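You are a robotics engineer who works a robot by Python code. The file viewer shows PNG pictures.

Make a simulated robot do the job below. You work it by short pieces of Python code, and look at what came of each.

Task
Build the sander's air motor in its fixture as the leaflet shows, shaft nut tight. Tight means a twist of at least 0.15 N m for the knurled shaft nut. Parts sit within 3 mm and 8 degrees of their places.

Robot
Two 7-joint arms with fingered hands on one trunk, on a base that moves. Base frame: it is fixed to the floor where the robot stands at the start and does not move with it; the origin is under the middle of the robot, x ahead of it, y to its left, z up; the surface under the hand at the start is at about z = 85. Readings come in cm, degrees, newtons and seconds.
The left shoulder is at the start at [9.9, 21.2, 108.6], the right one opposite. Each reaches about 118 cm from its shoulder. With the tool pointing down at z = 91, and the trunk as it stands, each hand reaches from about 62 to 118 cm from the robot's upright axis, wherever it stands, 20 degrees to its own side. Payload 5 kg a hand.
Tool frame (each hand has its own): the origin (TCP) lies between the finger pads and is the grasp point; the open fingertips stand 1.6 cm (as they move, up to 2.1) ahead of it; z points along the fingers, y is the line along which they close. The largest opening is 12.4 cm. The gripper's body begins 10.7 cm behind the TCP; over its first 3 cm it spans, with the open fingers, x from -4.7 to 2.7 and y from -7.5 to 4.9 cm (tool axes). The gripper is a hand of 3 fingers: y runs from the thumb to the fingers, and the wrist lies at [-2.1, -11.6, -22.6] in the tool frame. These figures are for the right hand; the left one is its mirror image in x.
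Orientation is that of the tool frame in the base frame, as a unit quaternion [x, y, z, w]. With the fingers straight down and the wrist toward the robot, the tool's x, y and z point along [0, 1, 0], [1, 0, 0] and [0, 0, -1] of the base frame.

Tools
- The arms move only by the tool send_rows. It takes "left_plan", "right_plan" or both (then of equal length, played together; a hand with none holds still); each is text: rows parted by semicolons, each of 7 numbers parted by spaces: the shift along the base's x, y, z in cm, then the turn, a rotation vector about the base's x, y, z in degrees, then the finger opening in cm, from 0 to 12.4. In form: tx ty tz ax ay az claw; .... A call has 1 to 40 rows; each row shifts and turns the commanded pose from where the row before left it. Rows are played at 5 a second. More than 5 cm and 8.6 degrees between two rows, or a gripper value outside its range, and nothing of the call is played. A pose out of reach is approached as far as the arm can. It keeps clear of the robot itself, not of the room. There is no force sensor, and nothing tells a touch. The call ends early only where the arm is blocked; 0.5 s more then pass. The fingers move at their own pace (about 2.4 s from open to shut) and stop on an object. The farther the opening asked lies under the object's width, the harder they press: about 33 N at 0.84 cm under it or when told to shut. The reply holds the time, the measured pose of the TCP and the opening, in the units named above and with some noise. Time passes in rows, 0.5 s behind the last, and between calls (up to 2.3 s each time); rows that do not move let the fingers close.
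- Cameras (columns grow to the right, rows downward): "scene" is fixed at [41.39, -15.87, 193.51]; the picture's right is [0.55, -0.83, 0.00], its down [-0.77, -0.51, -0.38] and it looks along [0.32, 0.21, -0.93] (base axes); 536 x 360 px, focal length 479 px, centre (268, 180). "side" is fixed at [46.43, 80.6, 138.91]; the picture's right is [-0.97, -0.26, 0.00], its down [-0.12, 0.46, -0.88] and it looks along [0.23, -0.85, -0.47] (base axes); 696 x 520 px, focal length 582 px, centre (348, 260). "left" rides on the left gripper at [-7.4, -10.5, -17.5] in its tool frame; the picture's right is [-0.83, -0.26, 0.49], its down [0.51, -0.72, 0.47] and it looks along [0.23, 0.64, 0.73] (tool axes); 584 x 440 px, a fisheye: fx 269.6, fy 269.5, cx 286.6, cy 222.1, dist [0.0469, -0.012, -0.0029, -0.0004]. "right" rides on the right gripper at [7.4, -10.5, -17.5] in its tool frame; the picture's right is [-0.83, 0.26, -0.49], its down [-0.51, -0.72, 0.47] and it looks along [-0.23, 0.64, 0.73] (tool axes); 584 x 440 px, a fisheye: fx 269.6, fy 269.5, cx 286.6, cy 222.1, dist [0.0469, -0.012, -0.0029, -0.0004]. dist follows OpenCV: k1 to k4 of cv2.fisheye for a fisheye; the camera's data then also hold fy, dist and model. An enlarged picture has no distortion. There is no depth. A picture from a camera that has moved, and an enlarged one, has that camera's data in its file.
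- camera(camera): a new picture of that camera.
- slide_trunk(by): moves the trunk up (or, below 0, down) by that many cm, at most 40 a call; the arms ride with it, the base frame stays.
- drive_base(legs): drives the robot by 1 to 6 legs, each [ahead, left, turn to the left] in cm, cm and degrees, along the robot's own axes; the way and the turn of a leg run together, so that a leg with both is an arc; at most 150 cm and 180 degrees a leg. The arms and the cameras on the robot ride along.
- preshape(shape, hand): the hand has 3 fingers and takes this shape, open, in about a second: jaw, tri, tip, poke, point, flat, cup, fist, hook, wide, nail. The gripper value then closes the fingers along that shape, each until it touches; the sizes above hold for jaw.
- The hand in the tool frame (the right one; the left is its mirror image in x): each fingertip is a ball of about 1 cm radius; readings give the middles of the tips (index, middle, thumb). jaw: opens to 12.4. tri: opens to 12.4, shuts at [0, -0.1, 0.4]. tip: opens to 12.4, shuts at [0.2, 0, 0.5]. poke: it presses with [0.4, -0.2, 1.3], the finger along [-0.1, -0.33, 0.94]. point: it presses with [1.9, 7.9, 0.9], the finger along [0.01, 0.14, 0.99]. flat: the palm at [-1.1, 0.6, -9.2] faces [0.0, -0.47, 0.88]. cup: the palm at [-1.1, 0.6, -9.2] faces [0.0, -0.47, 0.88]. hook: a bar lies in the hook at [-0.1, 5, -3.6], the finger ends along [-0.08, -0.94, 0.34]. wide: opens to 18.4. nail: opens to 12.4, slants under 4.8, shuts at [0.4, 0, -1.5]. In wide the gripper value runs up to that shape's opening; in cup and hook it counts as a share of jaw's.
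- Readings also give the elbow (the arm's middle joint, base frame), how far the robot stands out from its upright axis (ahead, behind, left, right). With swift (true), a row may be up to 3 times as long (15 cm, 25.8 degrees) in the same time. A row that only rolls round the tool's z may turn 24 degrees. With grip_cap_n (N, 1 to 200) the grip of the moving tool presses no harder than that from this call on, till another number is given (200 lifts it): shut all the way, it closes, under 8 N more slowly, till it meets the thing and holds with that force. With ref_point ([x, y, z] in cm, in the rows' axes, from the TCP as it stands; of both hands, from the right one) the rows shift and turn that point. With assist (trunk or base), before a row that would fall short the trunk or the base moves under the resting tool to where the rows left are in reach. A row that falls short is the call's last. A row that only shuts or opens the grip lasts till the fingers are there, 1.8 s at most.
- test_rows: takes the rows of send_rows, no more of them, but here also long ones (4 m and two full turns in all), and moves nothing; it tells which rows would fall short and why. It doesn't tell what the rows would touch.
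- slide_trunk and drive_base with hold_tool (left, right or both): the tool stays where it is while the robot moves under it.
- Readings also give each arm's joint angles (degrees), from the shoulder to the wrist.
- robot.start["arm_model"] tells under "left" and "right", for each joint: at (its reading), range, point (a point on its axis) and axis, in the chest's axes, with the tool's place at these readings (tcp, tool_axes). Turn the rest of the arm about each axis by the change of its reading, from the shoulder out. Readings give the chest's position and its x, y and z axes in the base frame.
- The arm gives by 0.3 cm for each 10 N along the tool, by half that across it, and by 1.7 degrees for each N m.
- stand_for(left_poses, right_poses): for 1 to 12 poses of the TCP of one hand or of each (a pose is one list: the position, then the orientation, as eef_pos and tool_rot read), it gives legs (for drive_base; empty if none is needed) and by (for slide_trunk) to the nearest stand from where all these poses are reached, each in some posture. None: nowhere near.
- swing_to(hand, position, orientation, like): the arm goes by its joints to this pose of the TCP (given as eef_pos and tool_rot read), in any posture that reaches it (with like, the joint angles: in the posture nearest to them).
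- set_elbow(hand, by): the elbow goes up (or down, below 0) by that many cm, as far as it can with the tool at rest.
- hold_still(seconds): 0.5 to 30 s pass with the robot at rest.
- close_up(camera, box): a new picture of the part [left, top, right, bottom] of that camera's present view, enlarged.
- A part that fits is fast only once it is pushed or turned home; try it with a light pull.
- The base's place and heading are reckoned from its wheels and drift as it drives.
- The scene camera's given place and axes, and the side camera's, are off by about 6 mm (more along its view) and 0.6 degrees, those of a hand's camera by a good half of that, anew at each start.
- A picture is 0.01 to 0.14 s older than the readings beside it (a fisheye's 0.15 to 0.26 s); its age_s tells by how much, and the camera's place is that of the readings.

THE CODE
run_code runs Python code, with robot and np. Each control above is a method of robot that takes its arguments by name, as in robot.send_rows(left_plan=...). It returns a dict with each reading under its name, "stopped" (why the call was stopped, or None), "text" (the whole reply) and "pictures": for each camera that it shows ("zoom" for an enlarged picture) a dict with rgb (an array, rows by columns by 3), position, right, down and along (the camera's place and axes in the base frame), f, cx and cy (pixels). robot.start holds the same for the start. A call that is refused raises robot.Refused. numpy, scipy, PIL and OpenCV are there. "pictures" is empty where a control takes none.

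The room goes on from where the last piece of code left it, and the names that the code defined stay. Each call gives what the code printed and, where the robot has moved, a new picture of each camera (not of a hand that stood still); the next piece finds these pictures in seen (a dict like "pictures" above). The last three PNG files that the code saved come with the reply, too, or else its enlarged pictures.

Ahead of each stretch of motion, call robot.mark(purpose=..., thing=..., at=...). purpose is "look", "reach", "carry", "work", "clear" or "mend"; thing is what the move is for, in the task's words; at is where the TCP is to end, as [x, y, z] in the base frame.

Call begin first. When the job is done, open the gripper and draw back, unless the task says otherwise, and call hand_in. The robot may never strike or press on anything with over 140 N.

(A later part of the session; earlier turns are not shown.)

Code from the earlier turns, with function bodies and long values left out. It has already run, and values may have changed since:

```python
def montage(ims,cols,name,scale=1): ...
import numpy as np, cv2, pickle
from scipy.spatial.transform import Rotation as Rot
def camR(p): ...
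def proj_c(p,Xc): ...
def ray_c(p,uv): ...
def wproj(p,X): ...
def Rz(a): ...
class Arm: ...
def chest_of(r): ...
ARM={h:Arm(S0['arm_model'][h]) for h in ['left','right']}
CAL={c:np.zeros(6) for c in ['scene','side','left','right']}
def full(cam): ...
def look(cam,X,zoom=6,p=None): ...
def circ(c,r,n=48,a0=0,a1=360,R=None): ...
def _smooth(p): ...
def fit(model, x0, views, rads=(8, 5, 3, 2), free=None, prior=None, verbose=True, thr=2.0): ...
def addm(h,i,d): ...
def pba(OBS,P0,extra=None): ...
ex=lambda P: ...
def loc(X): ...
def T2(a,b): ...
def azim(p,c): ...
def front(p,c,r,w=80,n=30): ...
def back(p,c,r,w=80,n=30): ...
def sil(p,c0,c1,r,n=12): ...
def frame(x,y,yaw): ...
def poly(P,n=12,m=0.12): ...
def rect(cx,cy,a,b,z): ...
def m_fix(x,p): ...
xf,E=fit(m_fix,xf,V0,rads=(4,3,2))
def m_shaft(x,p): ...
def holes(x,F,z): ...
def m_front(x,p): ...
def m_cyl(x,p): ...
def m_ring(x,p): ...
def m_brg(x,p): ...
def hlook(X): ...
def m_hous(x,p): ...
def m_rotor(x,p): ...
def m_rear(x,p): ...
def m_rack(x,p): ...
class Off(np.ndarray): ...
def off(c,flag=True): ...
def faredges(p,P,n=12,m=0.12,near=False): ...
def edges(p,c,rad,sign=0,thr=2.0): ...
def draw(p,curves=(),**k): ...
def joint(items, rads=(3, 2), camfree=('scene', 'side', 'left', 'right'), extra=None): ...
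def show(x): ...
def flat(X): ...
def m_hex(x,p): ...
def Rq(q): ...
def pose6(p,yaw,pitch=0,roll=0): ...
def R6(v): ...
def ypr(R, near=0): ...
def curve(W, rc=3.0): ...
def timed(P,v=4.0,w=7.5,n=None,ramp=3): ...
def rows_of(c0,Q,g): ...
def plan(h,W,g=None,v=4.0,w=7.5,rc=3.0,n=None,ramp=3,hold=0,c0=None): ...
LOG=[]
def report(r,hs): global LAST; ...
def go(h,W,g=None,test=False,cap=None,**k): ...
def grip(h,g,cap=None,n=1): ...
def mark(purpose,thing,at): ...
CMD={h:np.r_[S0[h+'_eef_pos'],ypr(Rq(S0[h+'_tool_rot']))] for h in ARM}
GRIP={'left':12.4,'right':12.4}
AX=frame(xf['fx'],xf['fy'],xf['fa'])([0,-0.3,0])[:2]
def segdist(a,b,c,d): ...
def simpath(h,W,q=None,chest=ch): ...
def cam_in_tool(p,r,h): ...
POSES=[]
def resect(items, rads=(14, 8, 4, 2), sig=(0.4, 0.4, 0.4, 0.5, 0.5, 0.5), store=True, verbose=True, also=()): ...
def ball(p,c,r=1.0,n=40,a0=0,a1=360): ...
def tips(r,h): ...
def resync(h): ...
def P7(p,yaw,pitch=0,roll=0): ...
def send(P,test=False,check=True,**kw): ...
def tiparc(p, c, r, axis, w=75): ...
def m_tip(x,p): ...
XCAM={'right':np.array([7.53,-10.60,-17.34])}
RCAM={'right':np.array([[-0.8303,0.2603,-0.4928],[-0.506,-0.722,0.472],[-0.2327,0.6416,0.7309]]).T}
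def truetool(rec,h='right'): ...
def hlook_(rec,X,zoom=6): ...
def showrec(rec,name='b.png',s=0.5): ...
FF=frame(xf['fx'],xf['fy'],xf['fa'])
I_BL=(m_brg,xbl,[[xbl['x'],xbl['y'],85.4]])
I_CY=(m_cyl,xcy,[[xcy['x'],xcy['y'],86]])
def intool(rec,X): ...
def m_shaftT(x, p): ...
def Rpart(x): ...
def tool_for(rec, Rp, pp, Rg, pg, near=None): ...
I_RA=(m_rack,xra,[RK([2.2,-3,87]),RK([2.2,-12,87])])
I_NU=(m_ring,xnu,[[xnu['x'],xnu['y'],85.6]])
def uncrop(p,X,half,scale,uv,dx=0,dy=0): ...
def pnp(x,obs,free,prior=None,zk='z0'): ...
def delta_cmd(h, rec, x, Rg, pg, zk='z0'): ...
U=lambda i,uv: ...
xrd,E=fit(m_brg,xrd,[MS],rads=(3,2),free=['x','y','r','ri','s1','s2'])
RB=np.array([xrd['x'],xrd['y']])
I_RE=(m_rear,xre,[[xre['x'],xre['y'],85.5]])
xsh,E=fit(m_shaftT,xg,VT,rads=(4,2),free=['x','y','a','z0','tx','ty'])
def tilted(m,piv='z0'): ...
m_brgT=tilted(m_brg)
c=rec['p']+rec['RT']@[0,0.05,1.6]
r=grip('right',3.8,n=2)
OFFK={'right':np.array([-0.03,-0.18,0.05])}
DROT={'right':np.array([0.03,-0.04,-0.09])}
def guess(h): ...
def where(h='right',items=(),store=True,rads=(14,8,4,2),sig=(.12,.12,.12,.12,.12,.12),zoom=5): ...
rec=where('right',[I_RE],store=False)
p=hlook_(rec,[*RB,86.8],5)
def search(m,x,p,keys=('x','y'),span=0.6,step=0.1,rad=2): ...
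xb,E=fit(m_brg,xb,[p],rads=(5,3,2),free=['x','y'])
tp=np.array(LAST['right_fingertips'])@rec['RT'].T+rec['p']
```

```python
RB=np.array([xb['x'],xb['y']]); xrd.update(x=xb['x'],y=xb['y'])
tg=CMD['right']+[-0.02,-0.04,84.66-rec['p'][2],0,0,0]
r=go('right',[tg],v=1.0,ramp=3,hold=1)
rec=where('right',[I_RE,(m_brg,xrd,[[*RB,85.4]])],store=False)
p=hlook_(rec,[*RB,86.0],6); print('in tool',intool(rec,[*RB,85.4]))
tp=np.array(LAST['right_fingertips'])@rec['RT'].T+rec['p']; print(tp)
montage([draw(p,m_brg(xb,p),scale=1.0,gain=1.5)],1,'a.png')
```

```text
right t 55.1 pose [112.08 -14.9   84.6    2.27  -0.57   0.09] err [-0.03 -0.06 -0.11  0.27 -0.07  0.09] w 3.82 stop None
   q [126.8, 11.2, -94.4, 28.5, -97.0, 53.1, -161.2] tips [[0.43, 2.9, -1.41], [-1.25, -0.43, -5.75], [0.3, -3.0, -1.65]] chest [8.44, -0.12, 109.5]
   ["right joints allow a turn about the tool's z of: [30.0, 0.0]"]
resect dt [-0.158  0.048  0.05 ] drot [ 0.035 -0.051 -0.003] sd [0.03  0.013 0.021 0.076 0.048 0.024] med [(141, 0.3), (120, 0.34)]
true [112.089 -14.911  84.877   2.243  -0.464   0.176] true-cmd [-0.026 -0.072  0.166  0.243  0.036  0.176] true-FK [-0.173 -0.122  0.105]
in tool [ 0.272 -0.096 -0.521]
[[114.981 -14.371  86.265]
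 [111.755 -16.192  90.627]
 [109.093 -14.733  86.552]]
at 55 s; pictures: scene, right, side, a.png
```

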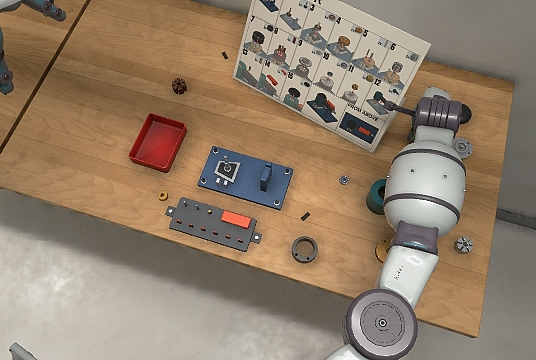

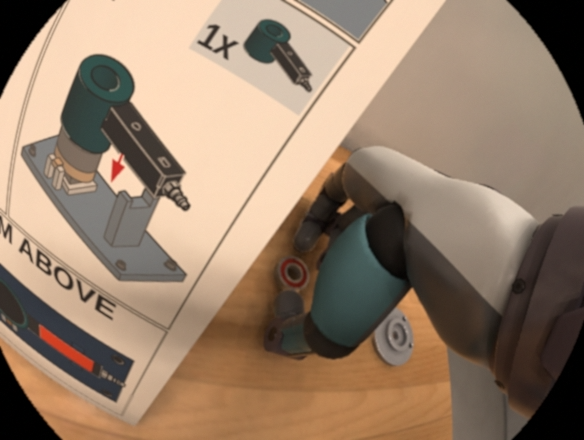

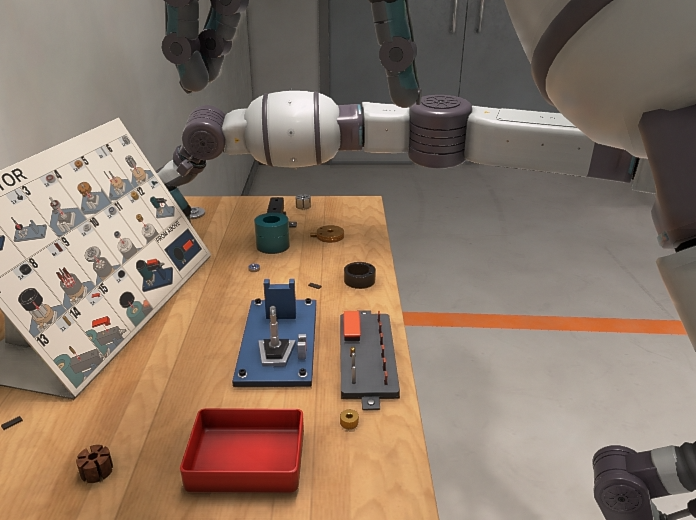

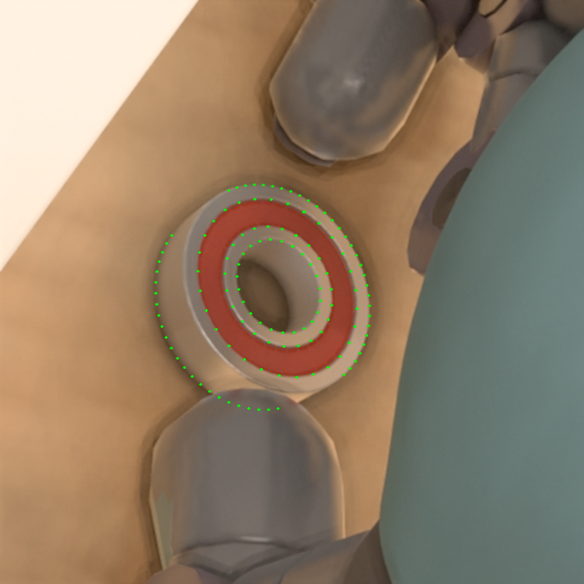

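```python
r=go('right',[CMD['right']+[0,0.04,-0.22,0,0,0]],n=1,ramp=1,hold=1)
r=grip('right',0,cap=5,n=3)
rec=where('right',[I_RE],store=False)
p=hlook_(rec,[*RB,86.0],6)
tp=np.array(LAST['right_fingertips'])@rec['RT'].T+rec['p']; print(tp)
montage([draw(p,m_brg(xb,p),scale=1.0,gain=1.5)],1,'a.png')
```

```text
right t 55.7 pose [112.09 -14.79  84.63   2.27  -0.16   0.17] err [-0.02  0.01  0.14  0.27  0.34  0.17] w 3.83 stop None
   q [126.7, 11.4, -94.5, 28.9, -97.1, 52.9, -160.8] tips [[0.43, 2.9, -1.41], [-1.25, -0.43, -5.75], [0.3, -3.0, -1.65]] chest [8.41, -0.12, 109.5]
   ["right joints allow a turn about the tool's z of: [30.0, 0.0]"]
right t 57.4 pose [112.05 -14.81  84.6    2.27  -0.16   0.17] err [-0.06 -0.01  0.11  0.27  0.34  0.17] w 2.22 stop None
   q [126.7, 11.4, -94.5, 28.9, -97.1, 53.0, -160.8] tips [[0.49, 1.98, -1.39], [-1.31, -0.54, -6.44], [0.28, -2.26, -1.66]] chest [8.41, -0.13, 109.5]
   ["right joints allow a turn about the tool's z of: [30.0, 0.0]"]
resect dt [-0.028  0.035 -0.149] drot [-0.094  0.069  0.087] sd [0.052 0.032 0.041 0.107 0.054 0.098] med [(144, 0.23)]
true [112.102 -14.971  84.479   2.236  -0.324   0.083] true-cmd [-0.012 -0.172 -0.013  0.236  0.176  0.083] true-FK [-0.068 -0.157 -0.1  ]
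[[114.07  -14.406  85.858]
 [111.651 -16.309  90.92 ]
 [109.843 -14.781  86.152]]
at 57 s; pictures: scene, right, side, a.png
```

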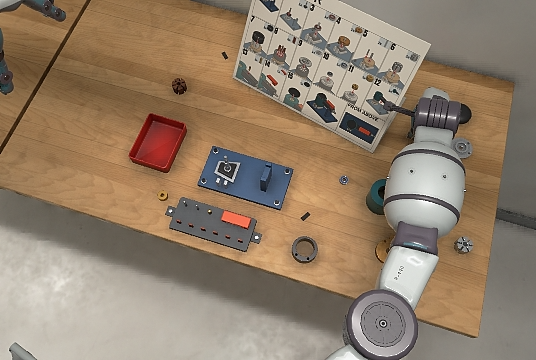

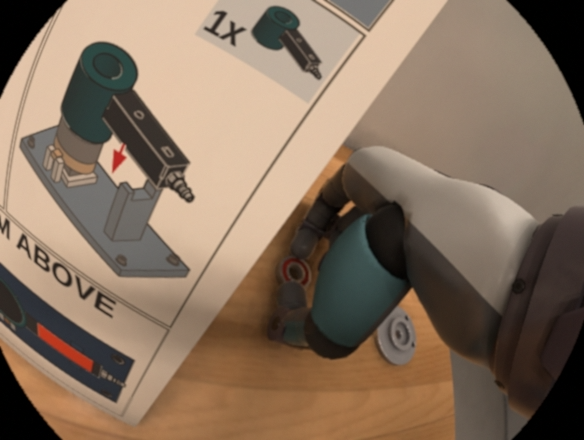

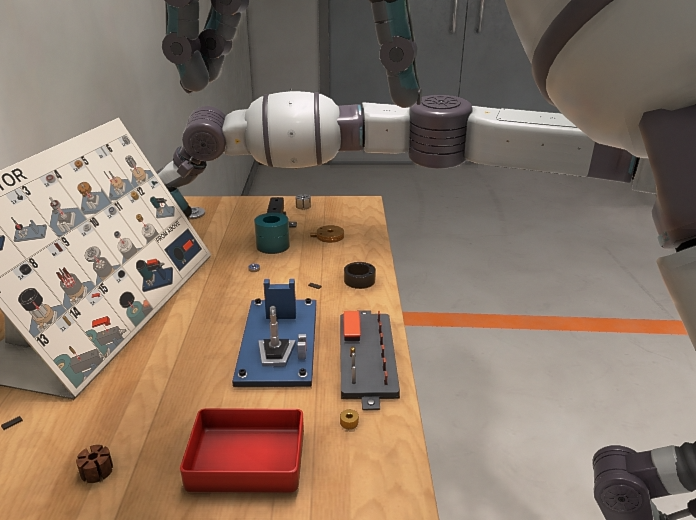

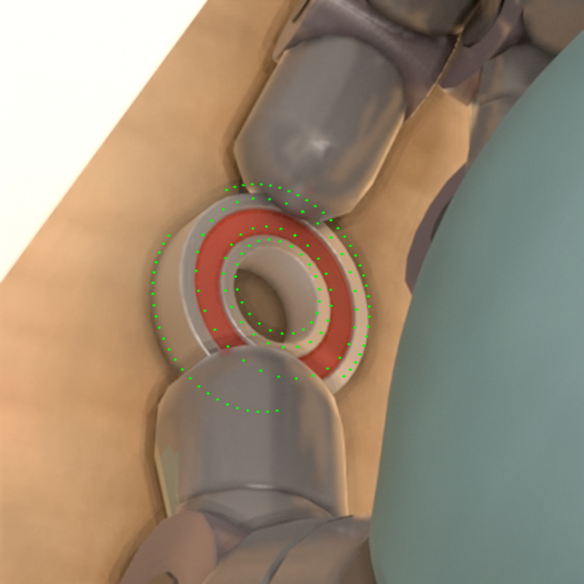

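```python
mark('carry','red bearing',[*AX,88])
r=go('right',[CMD['right']+[0,0,2.4,0,0,0]],v=0.8,ramp=1,hold=2)
rec=where('right',[I_RE],store=False)
c=rec['p']+rec['RT']@[0.3,-0.15,-0.4]; p=hlook_(rec,c)
montage([draw(p,scale=1.0,gain=1.5)],1,'a.png')
```

```text
right t 58.9 pose [112.07 -14.55  86.82   2.11  -0.4    0.09] err [-0.04  0.25 -0.07  0.11  0.1   0.09] w 2.09 stop None
   q [128.1, 11.3, -94.2, 28.9, -96.8, 54.5, -161.1] tips [[0.57, 1.88, -1.52], [-1.33, -0.23, -6.88], [0.28, -2.26, -1.66]] chest [8.44, -0.12, 109.5]
   ["right joints allow a turn about the tool's z of: [30.0, 0.0]"]
resect dt [-0.035 -0.011 -0.075] drot [-0.019  0.001 -0.001] sd [0.028 0.027 0.039 0.053 0.056 0.055] med [(133, 0.22)]
true [112.109 -14.835  86.853   2.214  -0.418   0.156] true-cmd [-0.006 -0.036 -0.039  0.214  0.082  0.156] true-FK [-0.065 -0.197 -0.023]
at 59 s; pictures: scene, right, side, a.png
```

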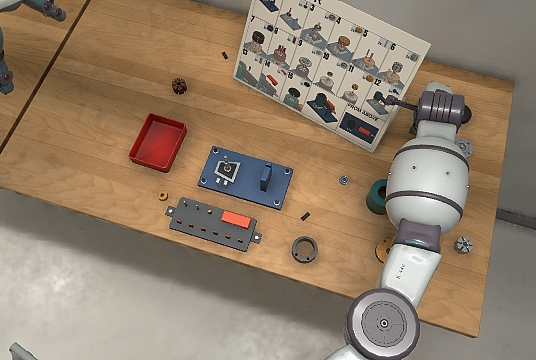

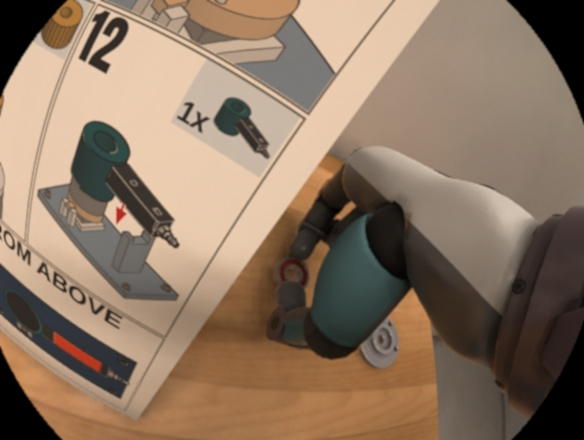

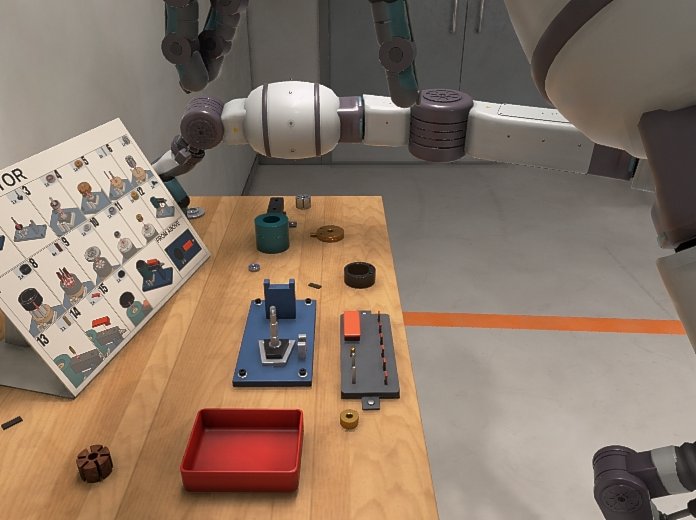

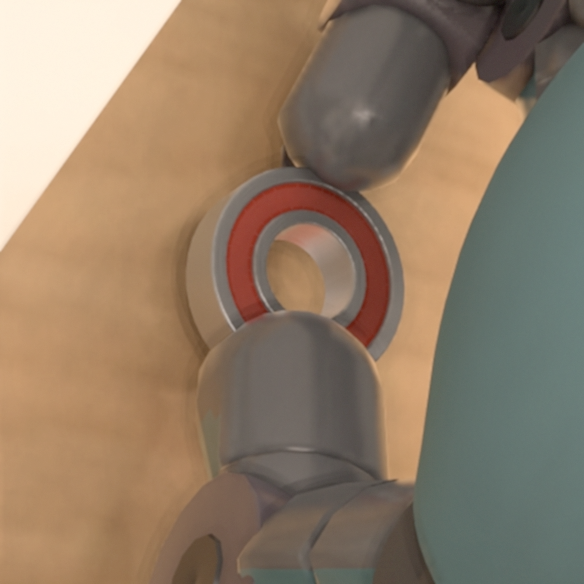

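```python
def fmask(p,rec,h='right',r=1.18,which=(0,2),back=((0,1.0,-0.9),(0,1,-1),(0,-1.5,-0.3))):
    M=np.zeros(p['rgb'].shape[:2],np.uint8); T=np.array(LAST[h+'_fingertips'])
    for i in which:
        pts=np.concatenate([wproj(p,ball(p,rec['p']+rec['RT']@(T[i]+s*np.array(back[i])),r+(0.1 if i==2 else -0.08),24)) for s in (0,1,2)])
        cv2.fillConvexPoly(M,cv2.convexHull(pts.astype(np.int32)),1)
    p['mask']=M; return p
fmask(p,rec,which=(2,))
xb=dict(xrd,x=c[0],y=c[1],z0=c[2],tx=0,ty=0)
xb=search(m_brgT,xb,p,span=0.3,rad=3)
xb,E=fit(m_brgT,xb,[p],rads=(10,6,3,2),free=['x','y','z0','tx','ty'])
print('in tool',intool(rec,[xb['x'],xb['y'],xb['z0']]))
montage([draw(p,m_brgT(xb,p),scale=1.0,gain=1.5,pts=E[0] and np.concatenate(E[0]))],1,'a.png')
```

```text
x=111.905(0.026) y=-14.538(0.016) z0=87.076(0.036) tx=-0.626(0.440) ty=-5.514(0.521) | n 84 med 0.29
in tool [ 0.306 -0.194 -0.221]
at 59 s; pictures: a.png
```

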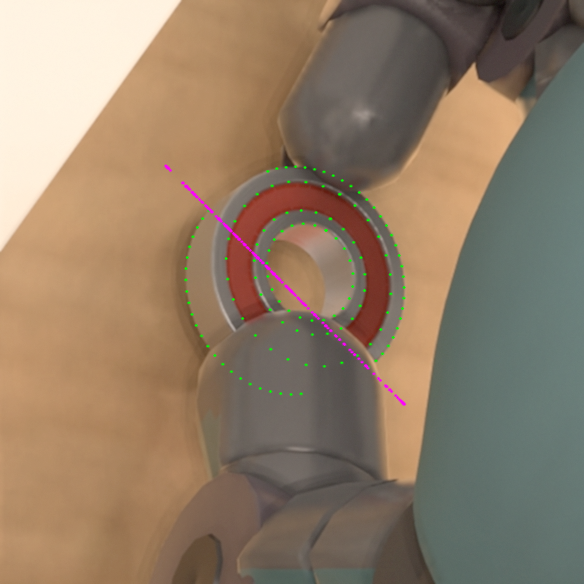

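```python
AX=np.array([74.005,17.73])
DOFF=np.array([-0.05,-0.05,0.02,0.22,0.15,-0.05])   # typical true - cmd
def place_pose(rec,x,pg,yaw,zk='z0'):
    # true tool pose with the part level at pg and the hand's yaw about 'yaw'
    Rp=Rpart(x); return tool_for(rec,Rp,np.array([x['x'],x['y'],x[zk]]),Rz(x.get('a',0)+yaw-rec['v'][3]),pg,yaw)
tg=place_pose(rec,xb,[*AX,95.0],-32)-DOFF; print(tg)
W=[CMD['right']+[-1,0,3,0,0,0],pose6([91,-14,98],-5,-2),tg+[0,0,3,0,0,0],tg]
go('right',W+[tg-[0,0,7,0,0,0]],test=True)
r=go('right',W,v=3.5,rc=[2,8,2.5],hold=2)
I_SH=(m_shaftT,xsh,[[*AX,88]])
I_FIX=(m_fix,xf,[FF([0,2,86.5]),FF([0,-13,86.5])])
rec=where('right',[I_FIX,I_RA,I_BL,I_CY]); showrec(rec)
c=np.r_[AX,95.0]; VT=[look('side',c),hlook_(rec,c,6),look('scene',c)]
xb2=dict(xb,x=AX[0],y=AX[1],z0=95,tx=0,ty=0)
montage([draw(p,m_brgT(xb2,p)+m_shaftT(xsh,p),X=c,half=(200,200),scale=1.3,gain=1.5) for p in VT],3,'a.png')
```

```text
[ 74.039  17.434  94.735 -32.174  -6.053   1.048]
21 rows: ok
right t 63.7 pose [ 74.01  17.61  94.72 -31.74  -6.01   0.99] err [-0.03  0.18 -0.01  0.43  0.04 -0.06] w 2.01 stop None
   q [144.7, 6.3, -99.1, 91.3, -100.4, 95.2, -65.0] tips [[0.57, 1.88, -1.52], [-1.33, -0.23, -6.88], [0.19, -2.24, -1.65]] chest [8.33, 0.05, 109.31]
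   ["right joints allow a turn about the tool's z of: [260.0, -90.0]"]
resect dt [ 0.017 -0.124 -0.044] drot [-0.141 -0.019 -0.058] sd [0.017 0.007 0.008 0.031 0.015 0.015] med [(137, 0.83), (139, 0.28), (7, 0.69), (97, 0.61)]
true [ 73.946  17.268  94.761 -31.713  -5.954   1.003] true-cmd [-0.093 -0.167  0.026  0.461  0.099 -0.044] true-FK [-0.018 -0.353  0.033]
at 64 s; pictures: scene, right, side, b.png, a.png
```

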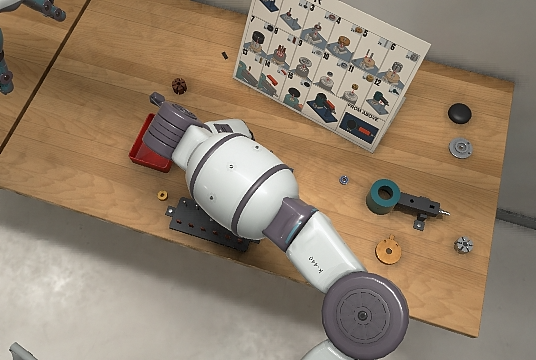

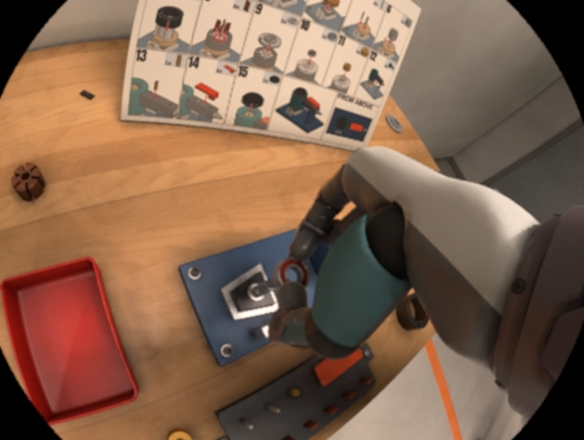

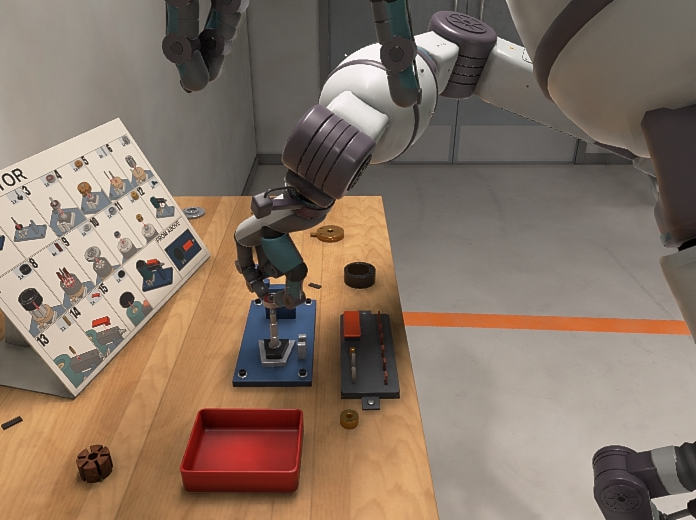

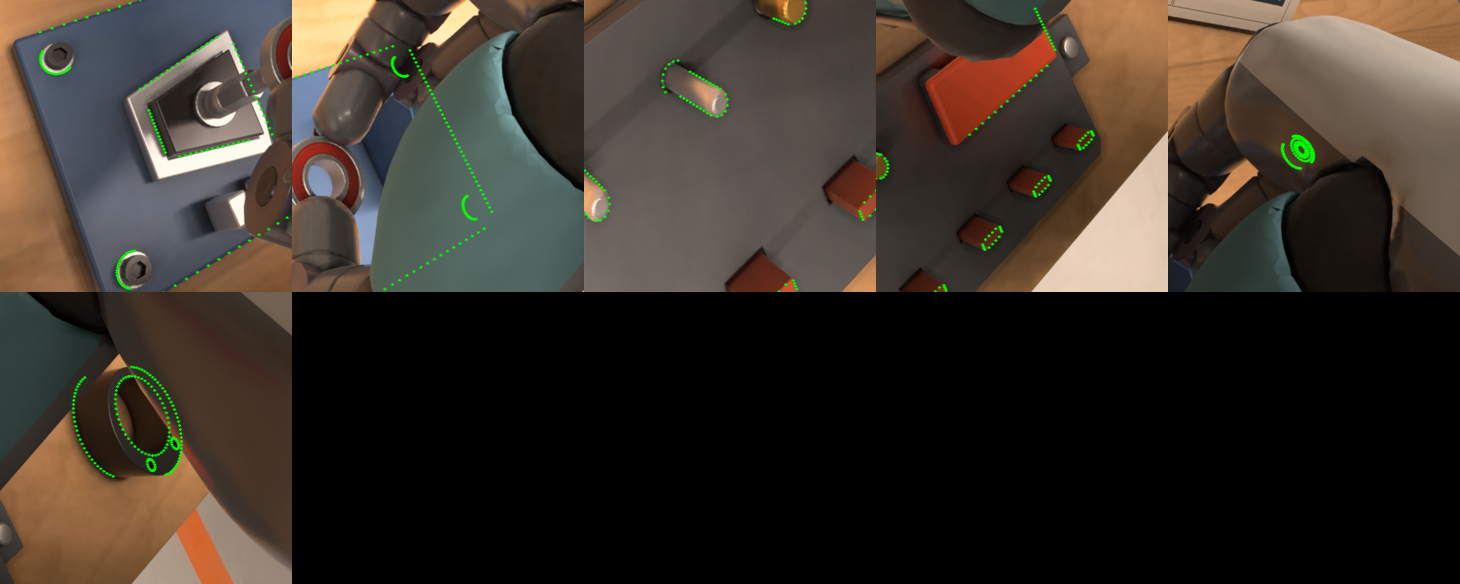

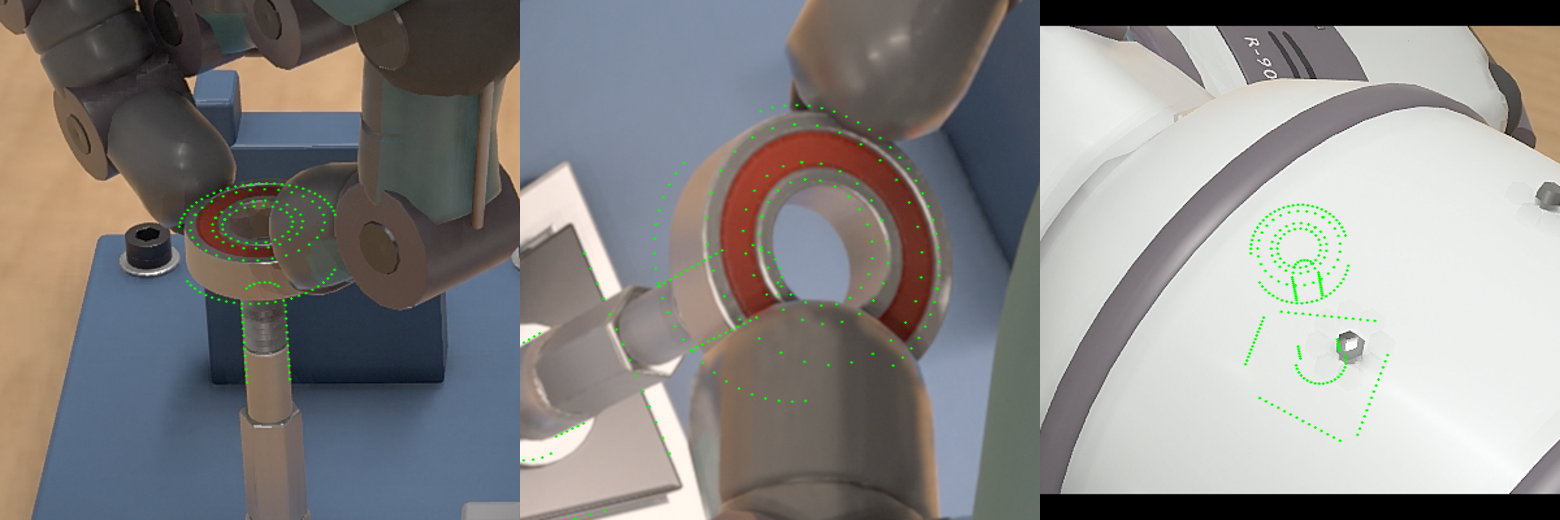

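```python
HPOLY=np.array([(584,200),(535,210),(480,185),(420,160),(380,140),(348,148),(338,166),(303,198),(278,245),(285,265),(262,300),(260,347),(305,363),(352,365),(388,313),(410,299),(447,348),(486,368),(486,400),(456,440),(584,440)],np.float32)
HMASK=np.zeros((440,584),np.uint8); cv2.fillPoly(HMASK,[HPOLY.astype(np.int32)],1)
def handmask(z,pf,h='right'):
    H,W=z['rgb'].shape[:2]; g=np.stack(np.meshgrid(np.arange(0,W,4)+2,np.arange(0,H,4)+2),-1).reshape(-1,2)
    uv=proj_c(pf,ray_c(z,g)); M=HMASK if h=='right' else HMASK[:,::-1]
    m=M[np.clip(uv[:,1].astype(int),0,439),np.clip(uv[:,0].astype(int),0,583)].reshape((H+3)//4,(W+3)//4)
    z['mask']=cv2.resize(m,(W,H),interpolation=cv2.INTER_NEAREST); return z
def where(h='right',items=(),store=True,rads=(14,8,4,2),sig=(.12,.12,.12,.12,.12,.12),zoom=5):
    pf=guess(h); its=[]
    for m,x,Xs in items:
        vs=[]
        for X in Xs:
            uv=wproj(pf,X)[0]
            if 15<uv[0]<570 and 15<uv[1]<425 and (np.array(X)-pf['t'])@pf['R'][:,2]>0.45*np.linalg.norm(np.array(X)-pf['t']):
                if cv2.pointPolygonTest(HPOLY,(float(uv[0] if h=='right' else 583-uv[0]),float(uv[1])),True)>12: continue
                z=look(h,X,zoom,pf); z['R'],z['t']=pf['R'],pf['t']; vs.append(handmask(z,pf,h))
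        if vs: its.append((m,x,vs))
    rec=resect(its,rads=rads,also=[pf],store=store,sig=np.array(sig)/3) if its else dict(cam=h,R=pf['R'],t=pf['t'])
    rec['its']=its; rec['pf']=pf
    pT,RT=truetool(rec,h); rec['p']=pT; rec['RT']=RT; rec['v']=np.r_[pT,ypr(RT,CMD[h][3])]
    print('true',rec['v'],'true-cmd',rec['v']-CMD[h],'true-FK',pT-ARM[h].fk(LAST[h+'_joint angles'],chest_of(LAST))[0])
    return rec
def m_fix2(x,p):
    # fixture with the shaft in the nest: no inner edges; bolt heads added
    out=m_fix(x,p); F=frame(x['fx'],x['fy'],x['fa'])
    out=out[:8]+out[12:]
    return out
I_FIX=(m_fix2,xf,[FF([2,3,86.5]),FF([-3,3,86.5]),FF([4,-13,86.5]),FF([-4,-13,86.5])])
POSES.pop()
rec=where('right',[I_FIX,I_RA,I_BL,I_CY,I_NU])
VT=[VT[0],hlook_(rec,c,6)]; fmask(VT[1],rec,which=(2,)); fmask(VT[0],rec,which=(2,))
xb3,E=fit(m_brgT,xb2,VT,rads=(12,8,4,2),free=['x','y','z0','tx','ty'])
print('in tool',intool(rec,[xb3['x'],xb3['y'],xb3['z0']]))
montage([draw(p,m_brgT(xb3,p),X=c+[0,0,.4],half=(130,130),scale=2,gain=1.5) for p in VT],3,'a.png')
```

```text
resect dt [ 0.03  -0.121 -0.047] drot [-0.146  0.004 -0.065] sd [0.019 0.008 0.008 0.034 0.016 0.018] med [(98, 0.45), (131, 0.34), (63, 0.33)]
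true [ 73.95   17.269  94.757 -31.722  -5.972   0.986] true-cmd [-0.089 -0.166  0.023  0.452  0.081 -0.061] true-FK [-0.014 -0.352  0.03 ]
x=73.948(0.005) y=17.591(0.006) z0=95.004(0.008) tx=-0.587(0.197) ty=-0.782(0.357) | n 158 med 0.34
in tool [ 0.277 -0.196 -0.223]
at 64 s; pictures: a.png
```

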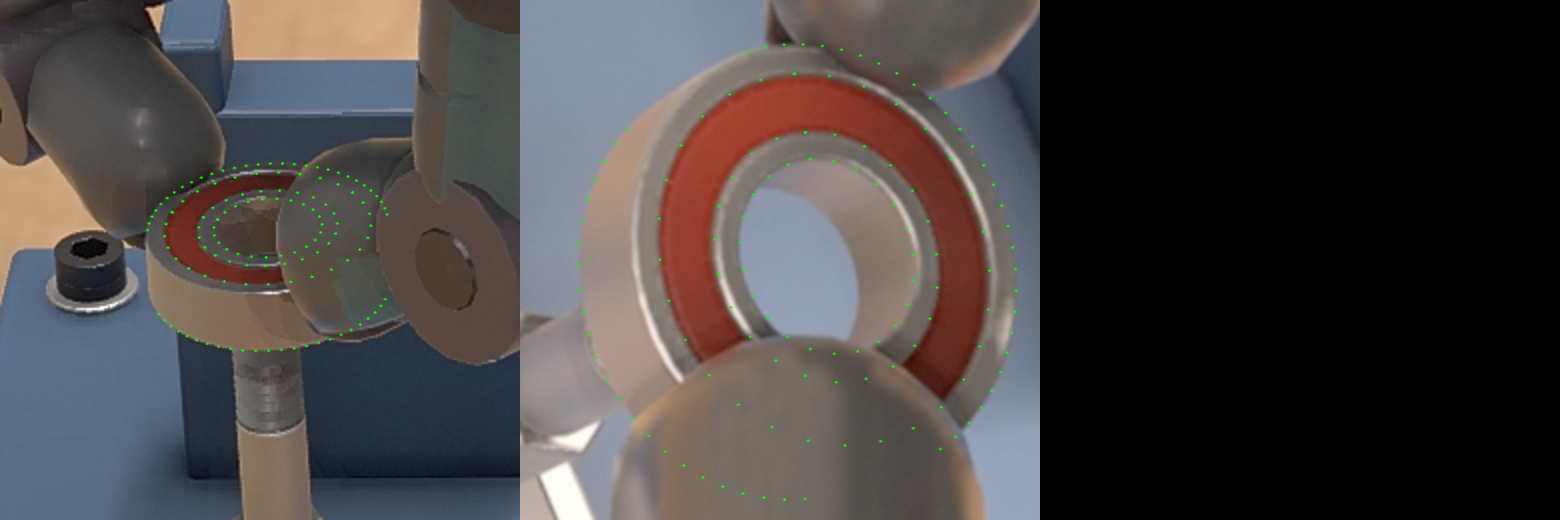

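```python
def held(rec,x,zk='z0'):
    return (intool(rec,[x['x'],x['y'],x[zk]]), rec['RT'].T@Rpart(x))
def predict(rec,H,x,zk='z0'):
    p=rec['p']+rec['RT']@H[0]; R=rec['RT']@H[1]; y=dict(x); y['x'],y['y'],y[zk]=p
    n=R[:,2]; ax=np.cross([0,0,1.],n); rv=ax/max(np.linalg.norm(ax),1e-12)*np.arccos(np.clip(n[2],-1,1)); y['tx'],y['ty']=np.degrees(rv[:2])
    Z=Rot.from_rotvec(rv).as_matrix().T@R; y['a']=np.degrees(np.arctan2(Z[1,0],Z[0,0]))
    print('held part at',np.round(p,3),'tilt %.2f %.2f yaw %.2f'%(y['tx'],y['ty'],y['a'])); return y
Hb=held(rec,xb3)
dx=np.r_[AX-[xb3['x'],xb3['y']],0,0,0,0]
r=go('right',[CMD['right']+dx+[0,0,-0.3,0,0,0],CMD['right']+dx+[0,0,-2.85,0,0,0]],v=0.6,rc=0.2,ramp=2,hold=2)
rec=where('right',[I_FIX,I_RA,I_NU]); xb4=predict(rec,Hb,xb3)
c=np.r_[AX,92.3]; VT=[look('side',c),hlook_(rec,c,6)]
for p in VT: fmask(p,rec,which=(2,))
xb5,E=fit(m_brgT,xb4,VT,rads=(4,2),free=['x','y','z0','tx','ty'])
montage([draw(p,m_brgT(xb4,p),X=c+[0,0,.4],half=(130,130),scale=1.6,gain=1.5) for p in VT],2,'a.png')
```

```text
right t 65.5 pose [ 74.04  17.67  91.82 -31.74  -6.01   0.99] err [-0.06  0.1  -0.06  0.43  0.04 -0.06] w 2.01 stop None
   q [142.9, 6.1, -100.3, 91.9, -102.0, 94.1, -63.7] tips [[0.57, 1.88, -1.52], [-1.33, -0.23, -6.88], [0.19, -2.24, -1.65]] chest [8.34, 0.03, 109.3]
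   ["right joints allow a turn about the tool's z of: [270.0, -90.0]"]
resect dt [ 0.147  0.133 -0.08 ] drot [-0.326  0.242  0.299] sd [0.03  0.028 0.025 0.065 0.065 0.039] med [(76, 0.79), (71, 0.71)]
true [ 74.021  17.559  91.861 -31.513  -6.072   0.647] true-cmd [-0.075 -0.015 -0.024  0.66  -0.02  -0.401] true-FK [ 0.095 -0.133  0.016]
held part at [74.019 17.882 92.106] tilt -0.82 -0.52 yaw 0.25
x=74.019(0.008) y=17.858(0.009) z0=92.068(0.014) tx=-1.096(0.238) ty=-0.045(0.575) | n 119 med 0.48
at 66 s; pictures: scene, right, side, a.png
```

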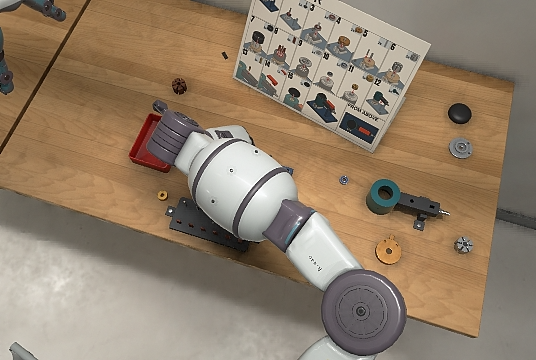

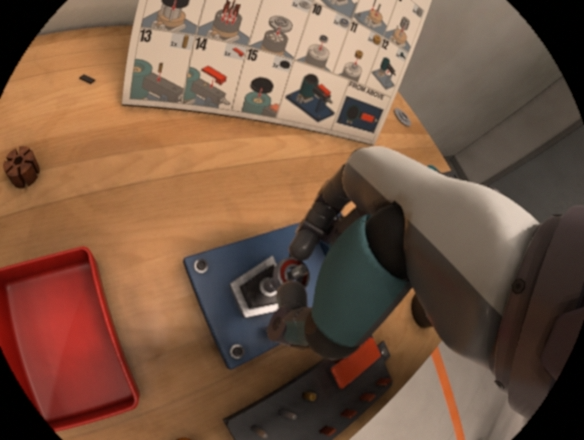

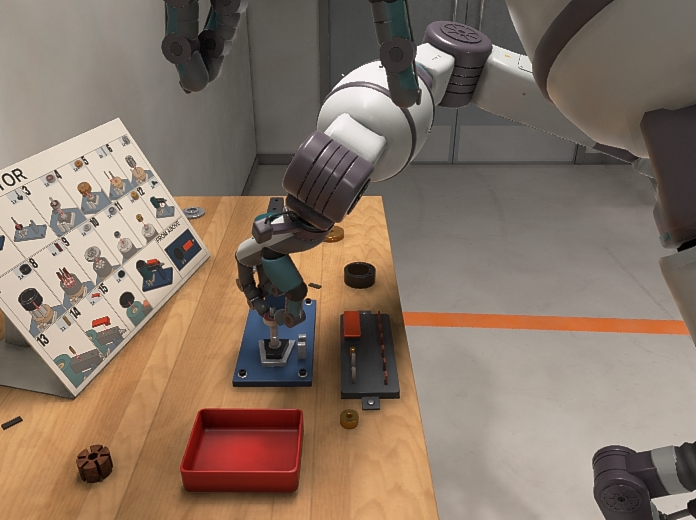

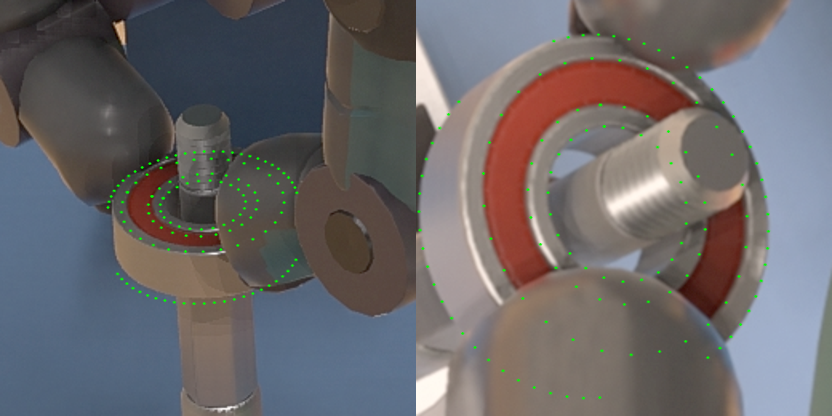

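```python
POSES.pop()
def adopt(rec):
    h=rec['cam']; r=rec['r'] if 'r' in rec else LAST
    OFFK[h]=truetool(rec,h)[0]-ARM[h].fk(r[h+'_joint angles'],chest_of(r))[0]
    Rn=rec['Rn']@Rot.from_rotvec(np.radians(CAL[h][3:])).as_matrix(); DROT[h]=np.degrees(Rot.from_matrix(rec['R']@Rn.T).as_rotvec())
adopt(POSES[-1]); print(OFFK,DROT)
def m_top(x,p):
    c=lambda z:np.array([x['x'],x['y'],z])
    return [circ(c(x['zt']),x['rt'],24)]+sil(p,c(x['zt']-0.25),c(x['zt']-1.0),x['r'],8)
xtop=dict(x=AX[0],y=AX[1],zt=94.33,rt=0.29,r=0.395)
VTop=[look('side',[*AX,94]),look('left',[*AX,94])]
xtop,E=fit(m_top,xtop,VTop[:1],rads=(3,2),free=['x','zt','rt','r'])
I_TOP=(m_top,xtop,[[*AX,94]])
rec=where('right',[I_FIX,I_RA,I_NU],rads=(5,3,2),sig=(.06,.06,.06,.06,.06,.06)); showrec(rec,s=0.6); xb4=predict(rec,Hb,xb3)
VT=[VT[0],hlook_(rec,c,6)]
for p in VT: fmask(p,rec,which=(2,))
xb5,E=fit(m_brgT,xb4,VT,rads=(4,2),free=['x','y','z0','tx','ty'])
_=fit(m_top,xtop,VT[1:],rads=(8,4,2),free=['x','y','rt'])
montage([draw(p,m_brgT(xb4,p)+m_top(xtop,p),X=c+[0,0,.4],half=(130,130),scale=1.6,gain=1.5) for p in VT],2,'a.png')
```

```text
{'right': array([-0.014, -0.352,  0.03 ])} {'right': array([-0.116, -0.036, -0.155])}
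x=74.003(0.005) zt=94.355(0.006) rt=0.290(0.006) r=0.394(0.006) | n 39 med 0.14
resect dt [-0.028 -0.128  0.307] drot [ 0.635 -0.055  0.145] sd [0.014 0.032 0.026 0.028 0.08  0.027] med [(83, 0.23), (33, 0.51)]
true [ 73.929  17.426  92.067 -31.642  -6.251   1.498] true-cmd [-0.167 -0.147  0.182  0.531 -0.198  0.45 ] true-FK [ 0.003 -0.266  0.222]
held part at [73.927 17.746 92.317] tilt -0.01 -0.81 yaw 0.02
x=73.931(0.008) y=17.715(0.012) z0=92.272(0.017) tx=-0.410(0.293) ty=-0.929(0.582) | n 118 med 0.50
x=73.931(0.003) y=17.669(0.005) rt=0.397(0.004) | n 36 med 0.34
at 66 s; pictures: b.png, a.png
```

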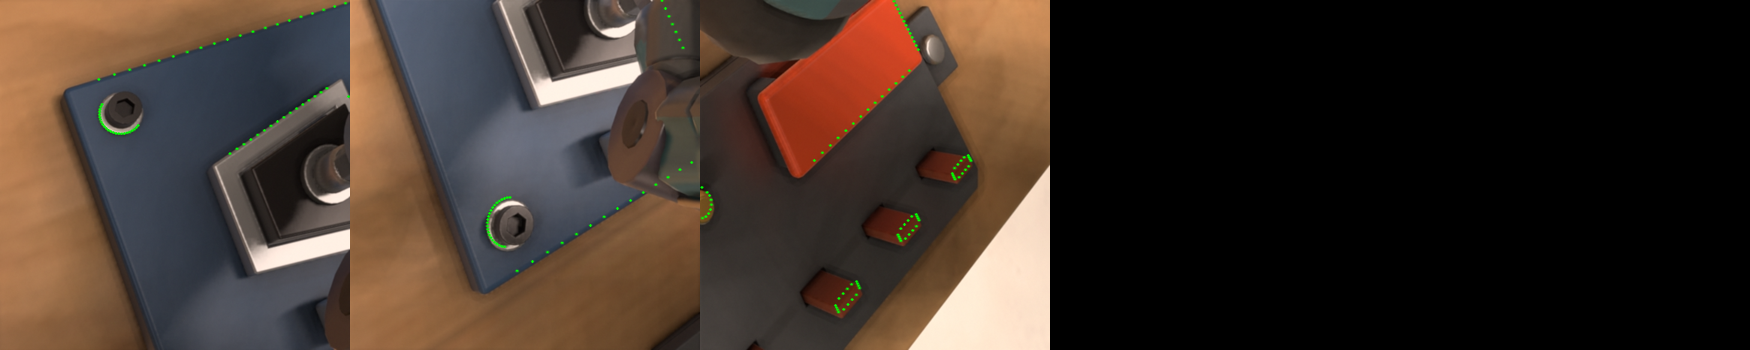

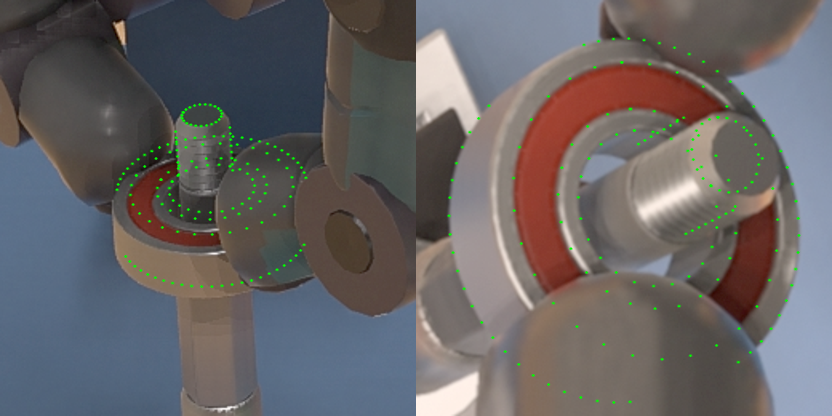

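```python
lib9 = r'''
def gfit(terms,x0,free,prior=None,setup=None,rads=(8,4,2),spx=0.7,neff=3.0,thr=2.0,verbose=True):
    # terms: list of (view, f(x,view)->curves); setup(x) sets view poses; prior(x)->whitened residuals
    x=dict(x0)
    for rad in rads:
        if setup: setup(x)
        E=[[edges(p,c,rad,thr=thr) for c in f(x,p)] for p,f in terms]
        w0=np.concatenate([np.zeros(0)]+[np.full(len(e[0]),min(1,neff*(2 if len(e[0])>=24 else 1)/max(len(e[0]),4)))*np.minimum(1,e[3]/6) for Ev in E for e in Ev])
        tid=np.concatenate([np.zeros(0)]+[np.full(len(e[0]),j) for j,Ev in enumerate(E) for e in Ev])
        def res(y):
            if setup: setup(y)
            out=[np.zeros(0)]
            for (p,f),Ev in zip(terms,E):
                for c,(i,m,n,b) in zip(f(y,p),Ev):
                    if len(i): out.append(((wproj(p,np.asarray(c)[i])-m)*n).sum(1))
            return np.concatenate(out+[prior(y) if prior else np.zeros(0)])
        n=len(w0)
        for it in range(5):
            r=res(x); J=np.array([(res(dict(x,**{k:x[k]+1e-4}))-r)/1e-4 for k in free]).T
            W=np.ones(len(r)); W[:n]=w0/spx**2/(1+(r[:n]/max(0.8,rad/3))**2)
            A=J.T@(J*W[:,None])+1e-6*np.eye(len(free)); d=-np.linalg.solve(A,J.T@(W*r))
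            for k,a in zip(free,d): x[k]=float(x[k]+a)
            if np.abs(d).max()<2e-3: break
    r=res(x); sd=np.sqrt(np.diag(np.linalg.inv(A)))
    if verbose: print(' '.join('%s=%.3f(%.3f)'%(k,x[k],s) for k,s in zip(free,sd)),'|',[(int((tid==j).sum()),round(float(np.median(np.abs(r[:n][tid==j]))),2)) for j in range(len(terms)) if (tid==j).any()])
    return x
OFFC={'right':np.array([-0.06,-0.08,0.02])}
def fkp(h,r=None):
    r=LAST if r is None else r; return ARM[h].fk(r[h+'_joint angles'],chest_of(r))[0]
def guess(h,contact=False):
    pf=full(h); R=Rot.from_rotvec(np.radians(DROT[h])).as_matrix()@pf['R']; RT=R@RCAM[h].T
    a=fkp(h)+OFFK[h]; b=CMD[h][:3]+OFFC[h]; pT=a if contact else 0.4*a+0.6*b
    pf['R']=R; pf['t']=pT+RT@XCAM[h]; return pf
def visible(h,pf,X):
    uv=wproj(pf,X)[0]; d=np.array(X)-pf['t']
    return 15<uv[0]<570 and 15<uv[1]<425 and d@pf['R'][:,2]>0.45*np.linalg.norm(d) and cv2.pointPolygonTest(HPOLY,(float(uv[0] if h=='right' else 583-uv[0]),float(uv[1])),True)<12
def where(h='right',items=(),part=None,local=False,rads=None,contact=False,keep=True,zoom=5,sp=None):
    # items: (model,x,[points]); part: dict(m=model,x=params,H=in-hand pose,free=[...],sig=(pos,ang),cams=[...])
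    pf=guess(h,contact); its=[]; hv=[pf]; terms=[]
    sp=sp or (0.05 if local else 0.13); sr=0.04 if local else 0.1; rads=rads or ((5,3,2) if local else (12,7,4,2))
    for it in items:
        m,x,Xs=it[:3]; vs=[]
        for X in Xs:
            if visible(h,pf,X) or len(it)>3:
                z=look(h,X,6 if len(it)>3 else zoom,pf); z['R'],z['t']=pf['R'],pf['t']
                if len(it)==3: handmask(z,pf,h)
                vs.append(z); hv.append(z); terms.append((z,lambda y,p,m=m,x=x:m(x,p)))
        if vs: its.append((m,x,vs))
    R0=pf['R'].copy(); p0=pf['t']-R0@RCAM[h].T@XCAM[h]; ck=['dx','dy','dz','rx','ry','rz']
    def pose(y):
        R=Rot.from_rotvec(np.radians([y[k] for k in ck[3:]])).as_matrix()@R0; RT=R@RCAM[h].T; return p0+[y[k] for k in ck[:3]],RT,R
    def setup(y):
        pT,RT,R=pose(y); t=pT+RT@XCAM[h]
        for z in hv: z['R'],z['t']=R,t
    y={k:0.0 for k in ck}; sg=np.array([sp]*3+[sr]*3); pri=lambda y:np.array([y[k] for k in ck])/sg
    def mkrec(y):
        setup(y); pT,RT,R=pose(y); return dict(cam=h,R=R,t=pT+RT@XCAM[h],p=pT,RT=RT,v=np.r_[pT,ypr(RT,CMD[h][3])],pf=pf,its=its,r=LOG[-1],Rn=camR(pf),tn=np.array(pf['position']))
    for m,x,vs in its:
        for z in vs:
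            if z.get('mask') is None: fmask(z,mkrec(y),h,which=MASKF)
    if terms: y=gfit(terms,y,ck,pri,setup,rads,verbose=part is None)
    rec=mkrec(y)
    if part:
        xp=predict(rec,part['H'],part['x'],quiet=True); c=np.array([xp['x'],xp['y'],xp['z0']])+part.get('up',np.zeros(3)); pv=[]
        for cam in part.get('cams',['side',h]):
            z=look(cam,c,6,pf if cam==h else None)
            if cam==h: hv.append(z); setup(y)
            fmask(z,rec,h,which=part.get('mask',MASKF)); pv.append(z)
        fr=part['free']; y.update({'p_'+k:xp[k] for k in fr}); getp=lambda y:dict(xp,**{k:y['p_'+k] for k in fr})
        s_p,s_a=part.get('sig',(0.1,2))
        def pri2(y):
            pT,RT,R=pose(y); q=getp(y); dp=(np.array([q['x'],q['y'],q['z0']])-pT)@RT-part['H'][0]
            da=np.degrees(Rot.from_matrix(Rpart(q)@(RT@part['H'][1]).T).as_rotvec())
            return np.r_[pri(y),dp/s_p,da/s_a]
        y=gfit(terms+[(z,lambda y,p:part['m'](getp(y),p)) for z in pv],y,ck+['p_'+k for k in fr],pri2,setup,part.get('rads',(6,3,2)))
        rec=mkrec(y); rec['x']=getp(y); rec['pv']=pv; rec['H']=held(rec,rec['x']); print('in hand',rec['H'][0],'was',part['H'][0])
    print('true',rec['v'],'true-cmd',rec['v']-CMD[h],'true-FK',rec['p']-fkp(h))
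    if keep and terms:
        adopt(rec); POSES.append(rec)
        if not contact: OFFC[h]=rec['p']-CMD[h][:3]
    return rec
MASKF=(0,2)
def predict(rec,H,x,zk='z0',quiet=False):
    p=rec['p']+rec['RT']@H[0]; R=rec['RT']@H[1]; y=dict(x); y['x'],y['y'],y[zk]=[float(a) for a in p]
    n=R[:,2]; ax=np.cross([0,0,1.],n); rv=ax/max(np.linalg.norm(ax),1e-12)*np.arccos(np.clip(n[2],-1,1)); y['tx'],y['ty']=np.degrees(rv[:2])
    Z=Rot.from_rotvec(rv).as_matrix().T@R; y['a']=np.degrees(np.arctan2(Z[1,0],Z[0,0]))
    if not quiet: print('held part at',np.round(p,3),'tilt %.2f %.2f yaw %.2f'%(y['tx'],y['ty'],y['a']))
    return y
def showpart(rec,m,name='a.png',half=140,scale=1.6,extra=lambda p:[],up=0.4,gain=1.5):
    x=rec['x']; montage([draw(p,m(x,p)+extra(p),X=[x['x'],x['y'],x['z0']+up],half=half,scale=scale,gain=gain) for p in rec['pv']],3,name)
'''
open('lib9.py','w').write(lib9); exec(lib9)
POSES.pop(); adopt(POSES[-1]); OFFC['right']=np.array([-0.089,-0.166,0.023])
MASKF=(2,)
I_TOP=(m_top,xtop,[[*AX,94]],1)
rec=where('right',[I_FIX,I_RA,I_TOP],part=dict(m=m_brgT,x=xb3,H=Hb,free=['x','y','z0','tx','ty'],sig=(0.04,1)),local=True)
showpart(rec,m_brgT,extra=lambda p:m_top(xtop,p))
```

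```text
dx=0.041(0.003) dy=0.042(0.006) dz=-0.037(0.009) rx=-0.001(0.028) ry=0.030(0.026) rz=0.091(0.019) p_x=73.999(0.009) p_y=17.744(0.012) p_z0=92.105(0.014) p_tx=-0.663(0.347) p_ty=-0.529(0.555) | [(59, 0.86), (31, 0.68), (76, 0.39), (37, 0.42), (64, 0.31), (76, 0.3)]
in hand [ 0.272 -0.203 -0.224] was [ 0.277 -0.196 -0.223]
true [ 74.009  17.422  91.857 -31.759  -5.988   0.91 ] true-cmd [-0.087 -0.151 -0.028  0.414  0.065 -0.138] true-FK [ 0.084 -0.269  0.012]
at 66 s; pictures: a.png
```

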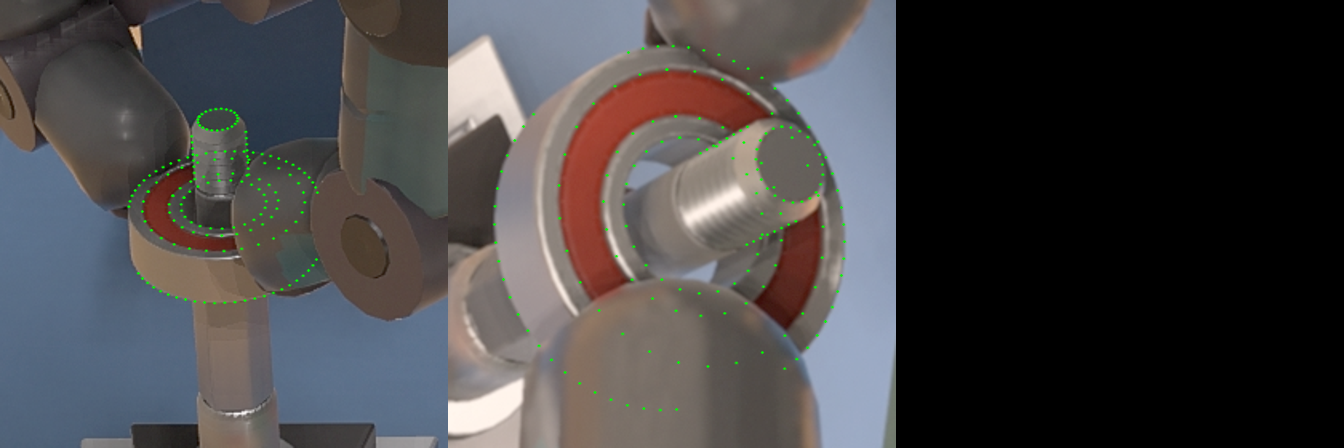

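```python
Hb=rec['H']
r=go('right',[CMD['right']+[0.005,-0.01,88.05-rec['x']['z0'],0,0,0]],v=0.5,ramp=2,hold=2)
rec=where('right',[I_FIX,I_TOP],part=dict(m=m_brgT,x=xb3,H=Hb,free=['x','y','z0','tx','ty'],sig=(0.06,2)),local=True)
showpart(rec,m_brgT,half=170,scale=1.4)
```

```text
right t 68.2 pose [ 74.02  17.72  87.84 -31.74  -6.01   0.99] err [-0.08  0.16  0.01  0.43  0.04 -0.06] w 2.02 stop None
   q [140.4, 5.8, -102.2, 92.4, -104.4, 92.4, -62.0] tips [[0.57, 1.88, -1.52], [-1.33, -0.23, -6.88], [0.31, -2.24, -1.58]] chest [8.33, 0.03, 109.31]
   ["right joints allow a turn about the tool's z of: [280.0, -90.0]"]
dx=0.027(0.004) dy=-0.025(0.006) dz=0.045(0.014) rx=0.011(0.039) ry=-0.031(0.032) rz=0.008(0.032) p_x=74.031(0.010) p_y=17.729(0.014) p_z0=88.087(0.017) p_tx=-2.277(0.453) p_ty=0.259(0.681) | [(52, 0.76), (30, 0.52), (6, 0.65), (57, 0.31), (57, 0.4)]
in hand [ 0.271 -0.215 -0.211] was [ 0.272 -0.203 -0.224]
true [ 74.054  17.401  87.85  -31.64   -5.997   0.993] true-cmd [-0.047 -0.163  0.021  0.534  0.056 -0.054] true-FK [ 0.092 -0.313  0.051]
at 68 s; pictures: scene, right, side, a.png
```

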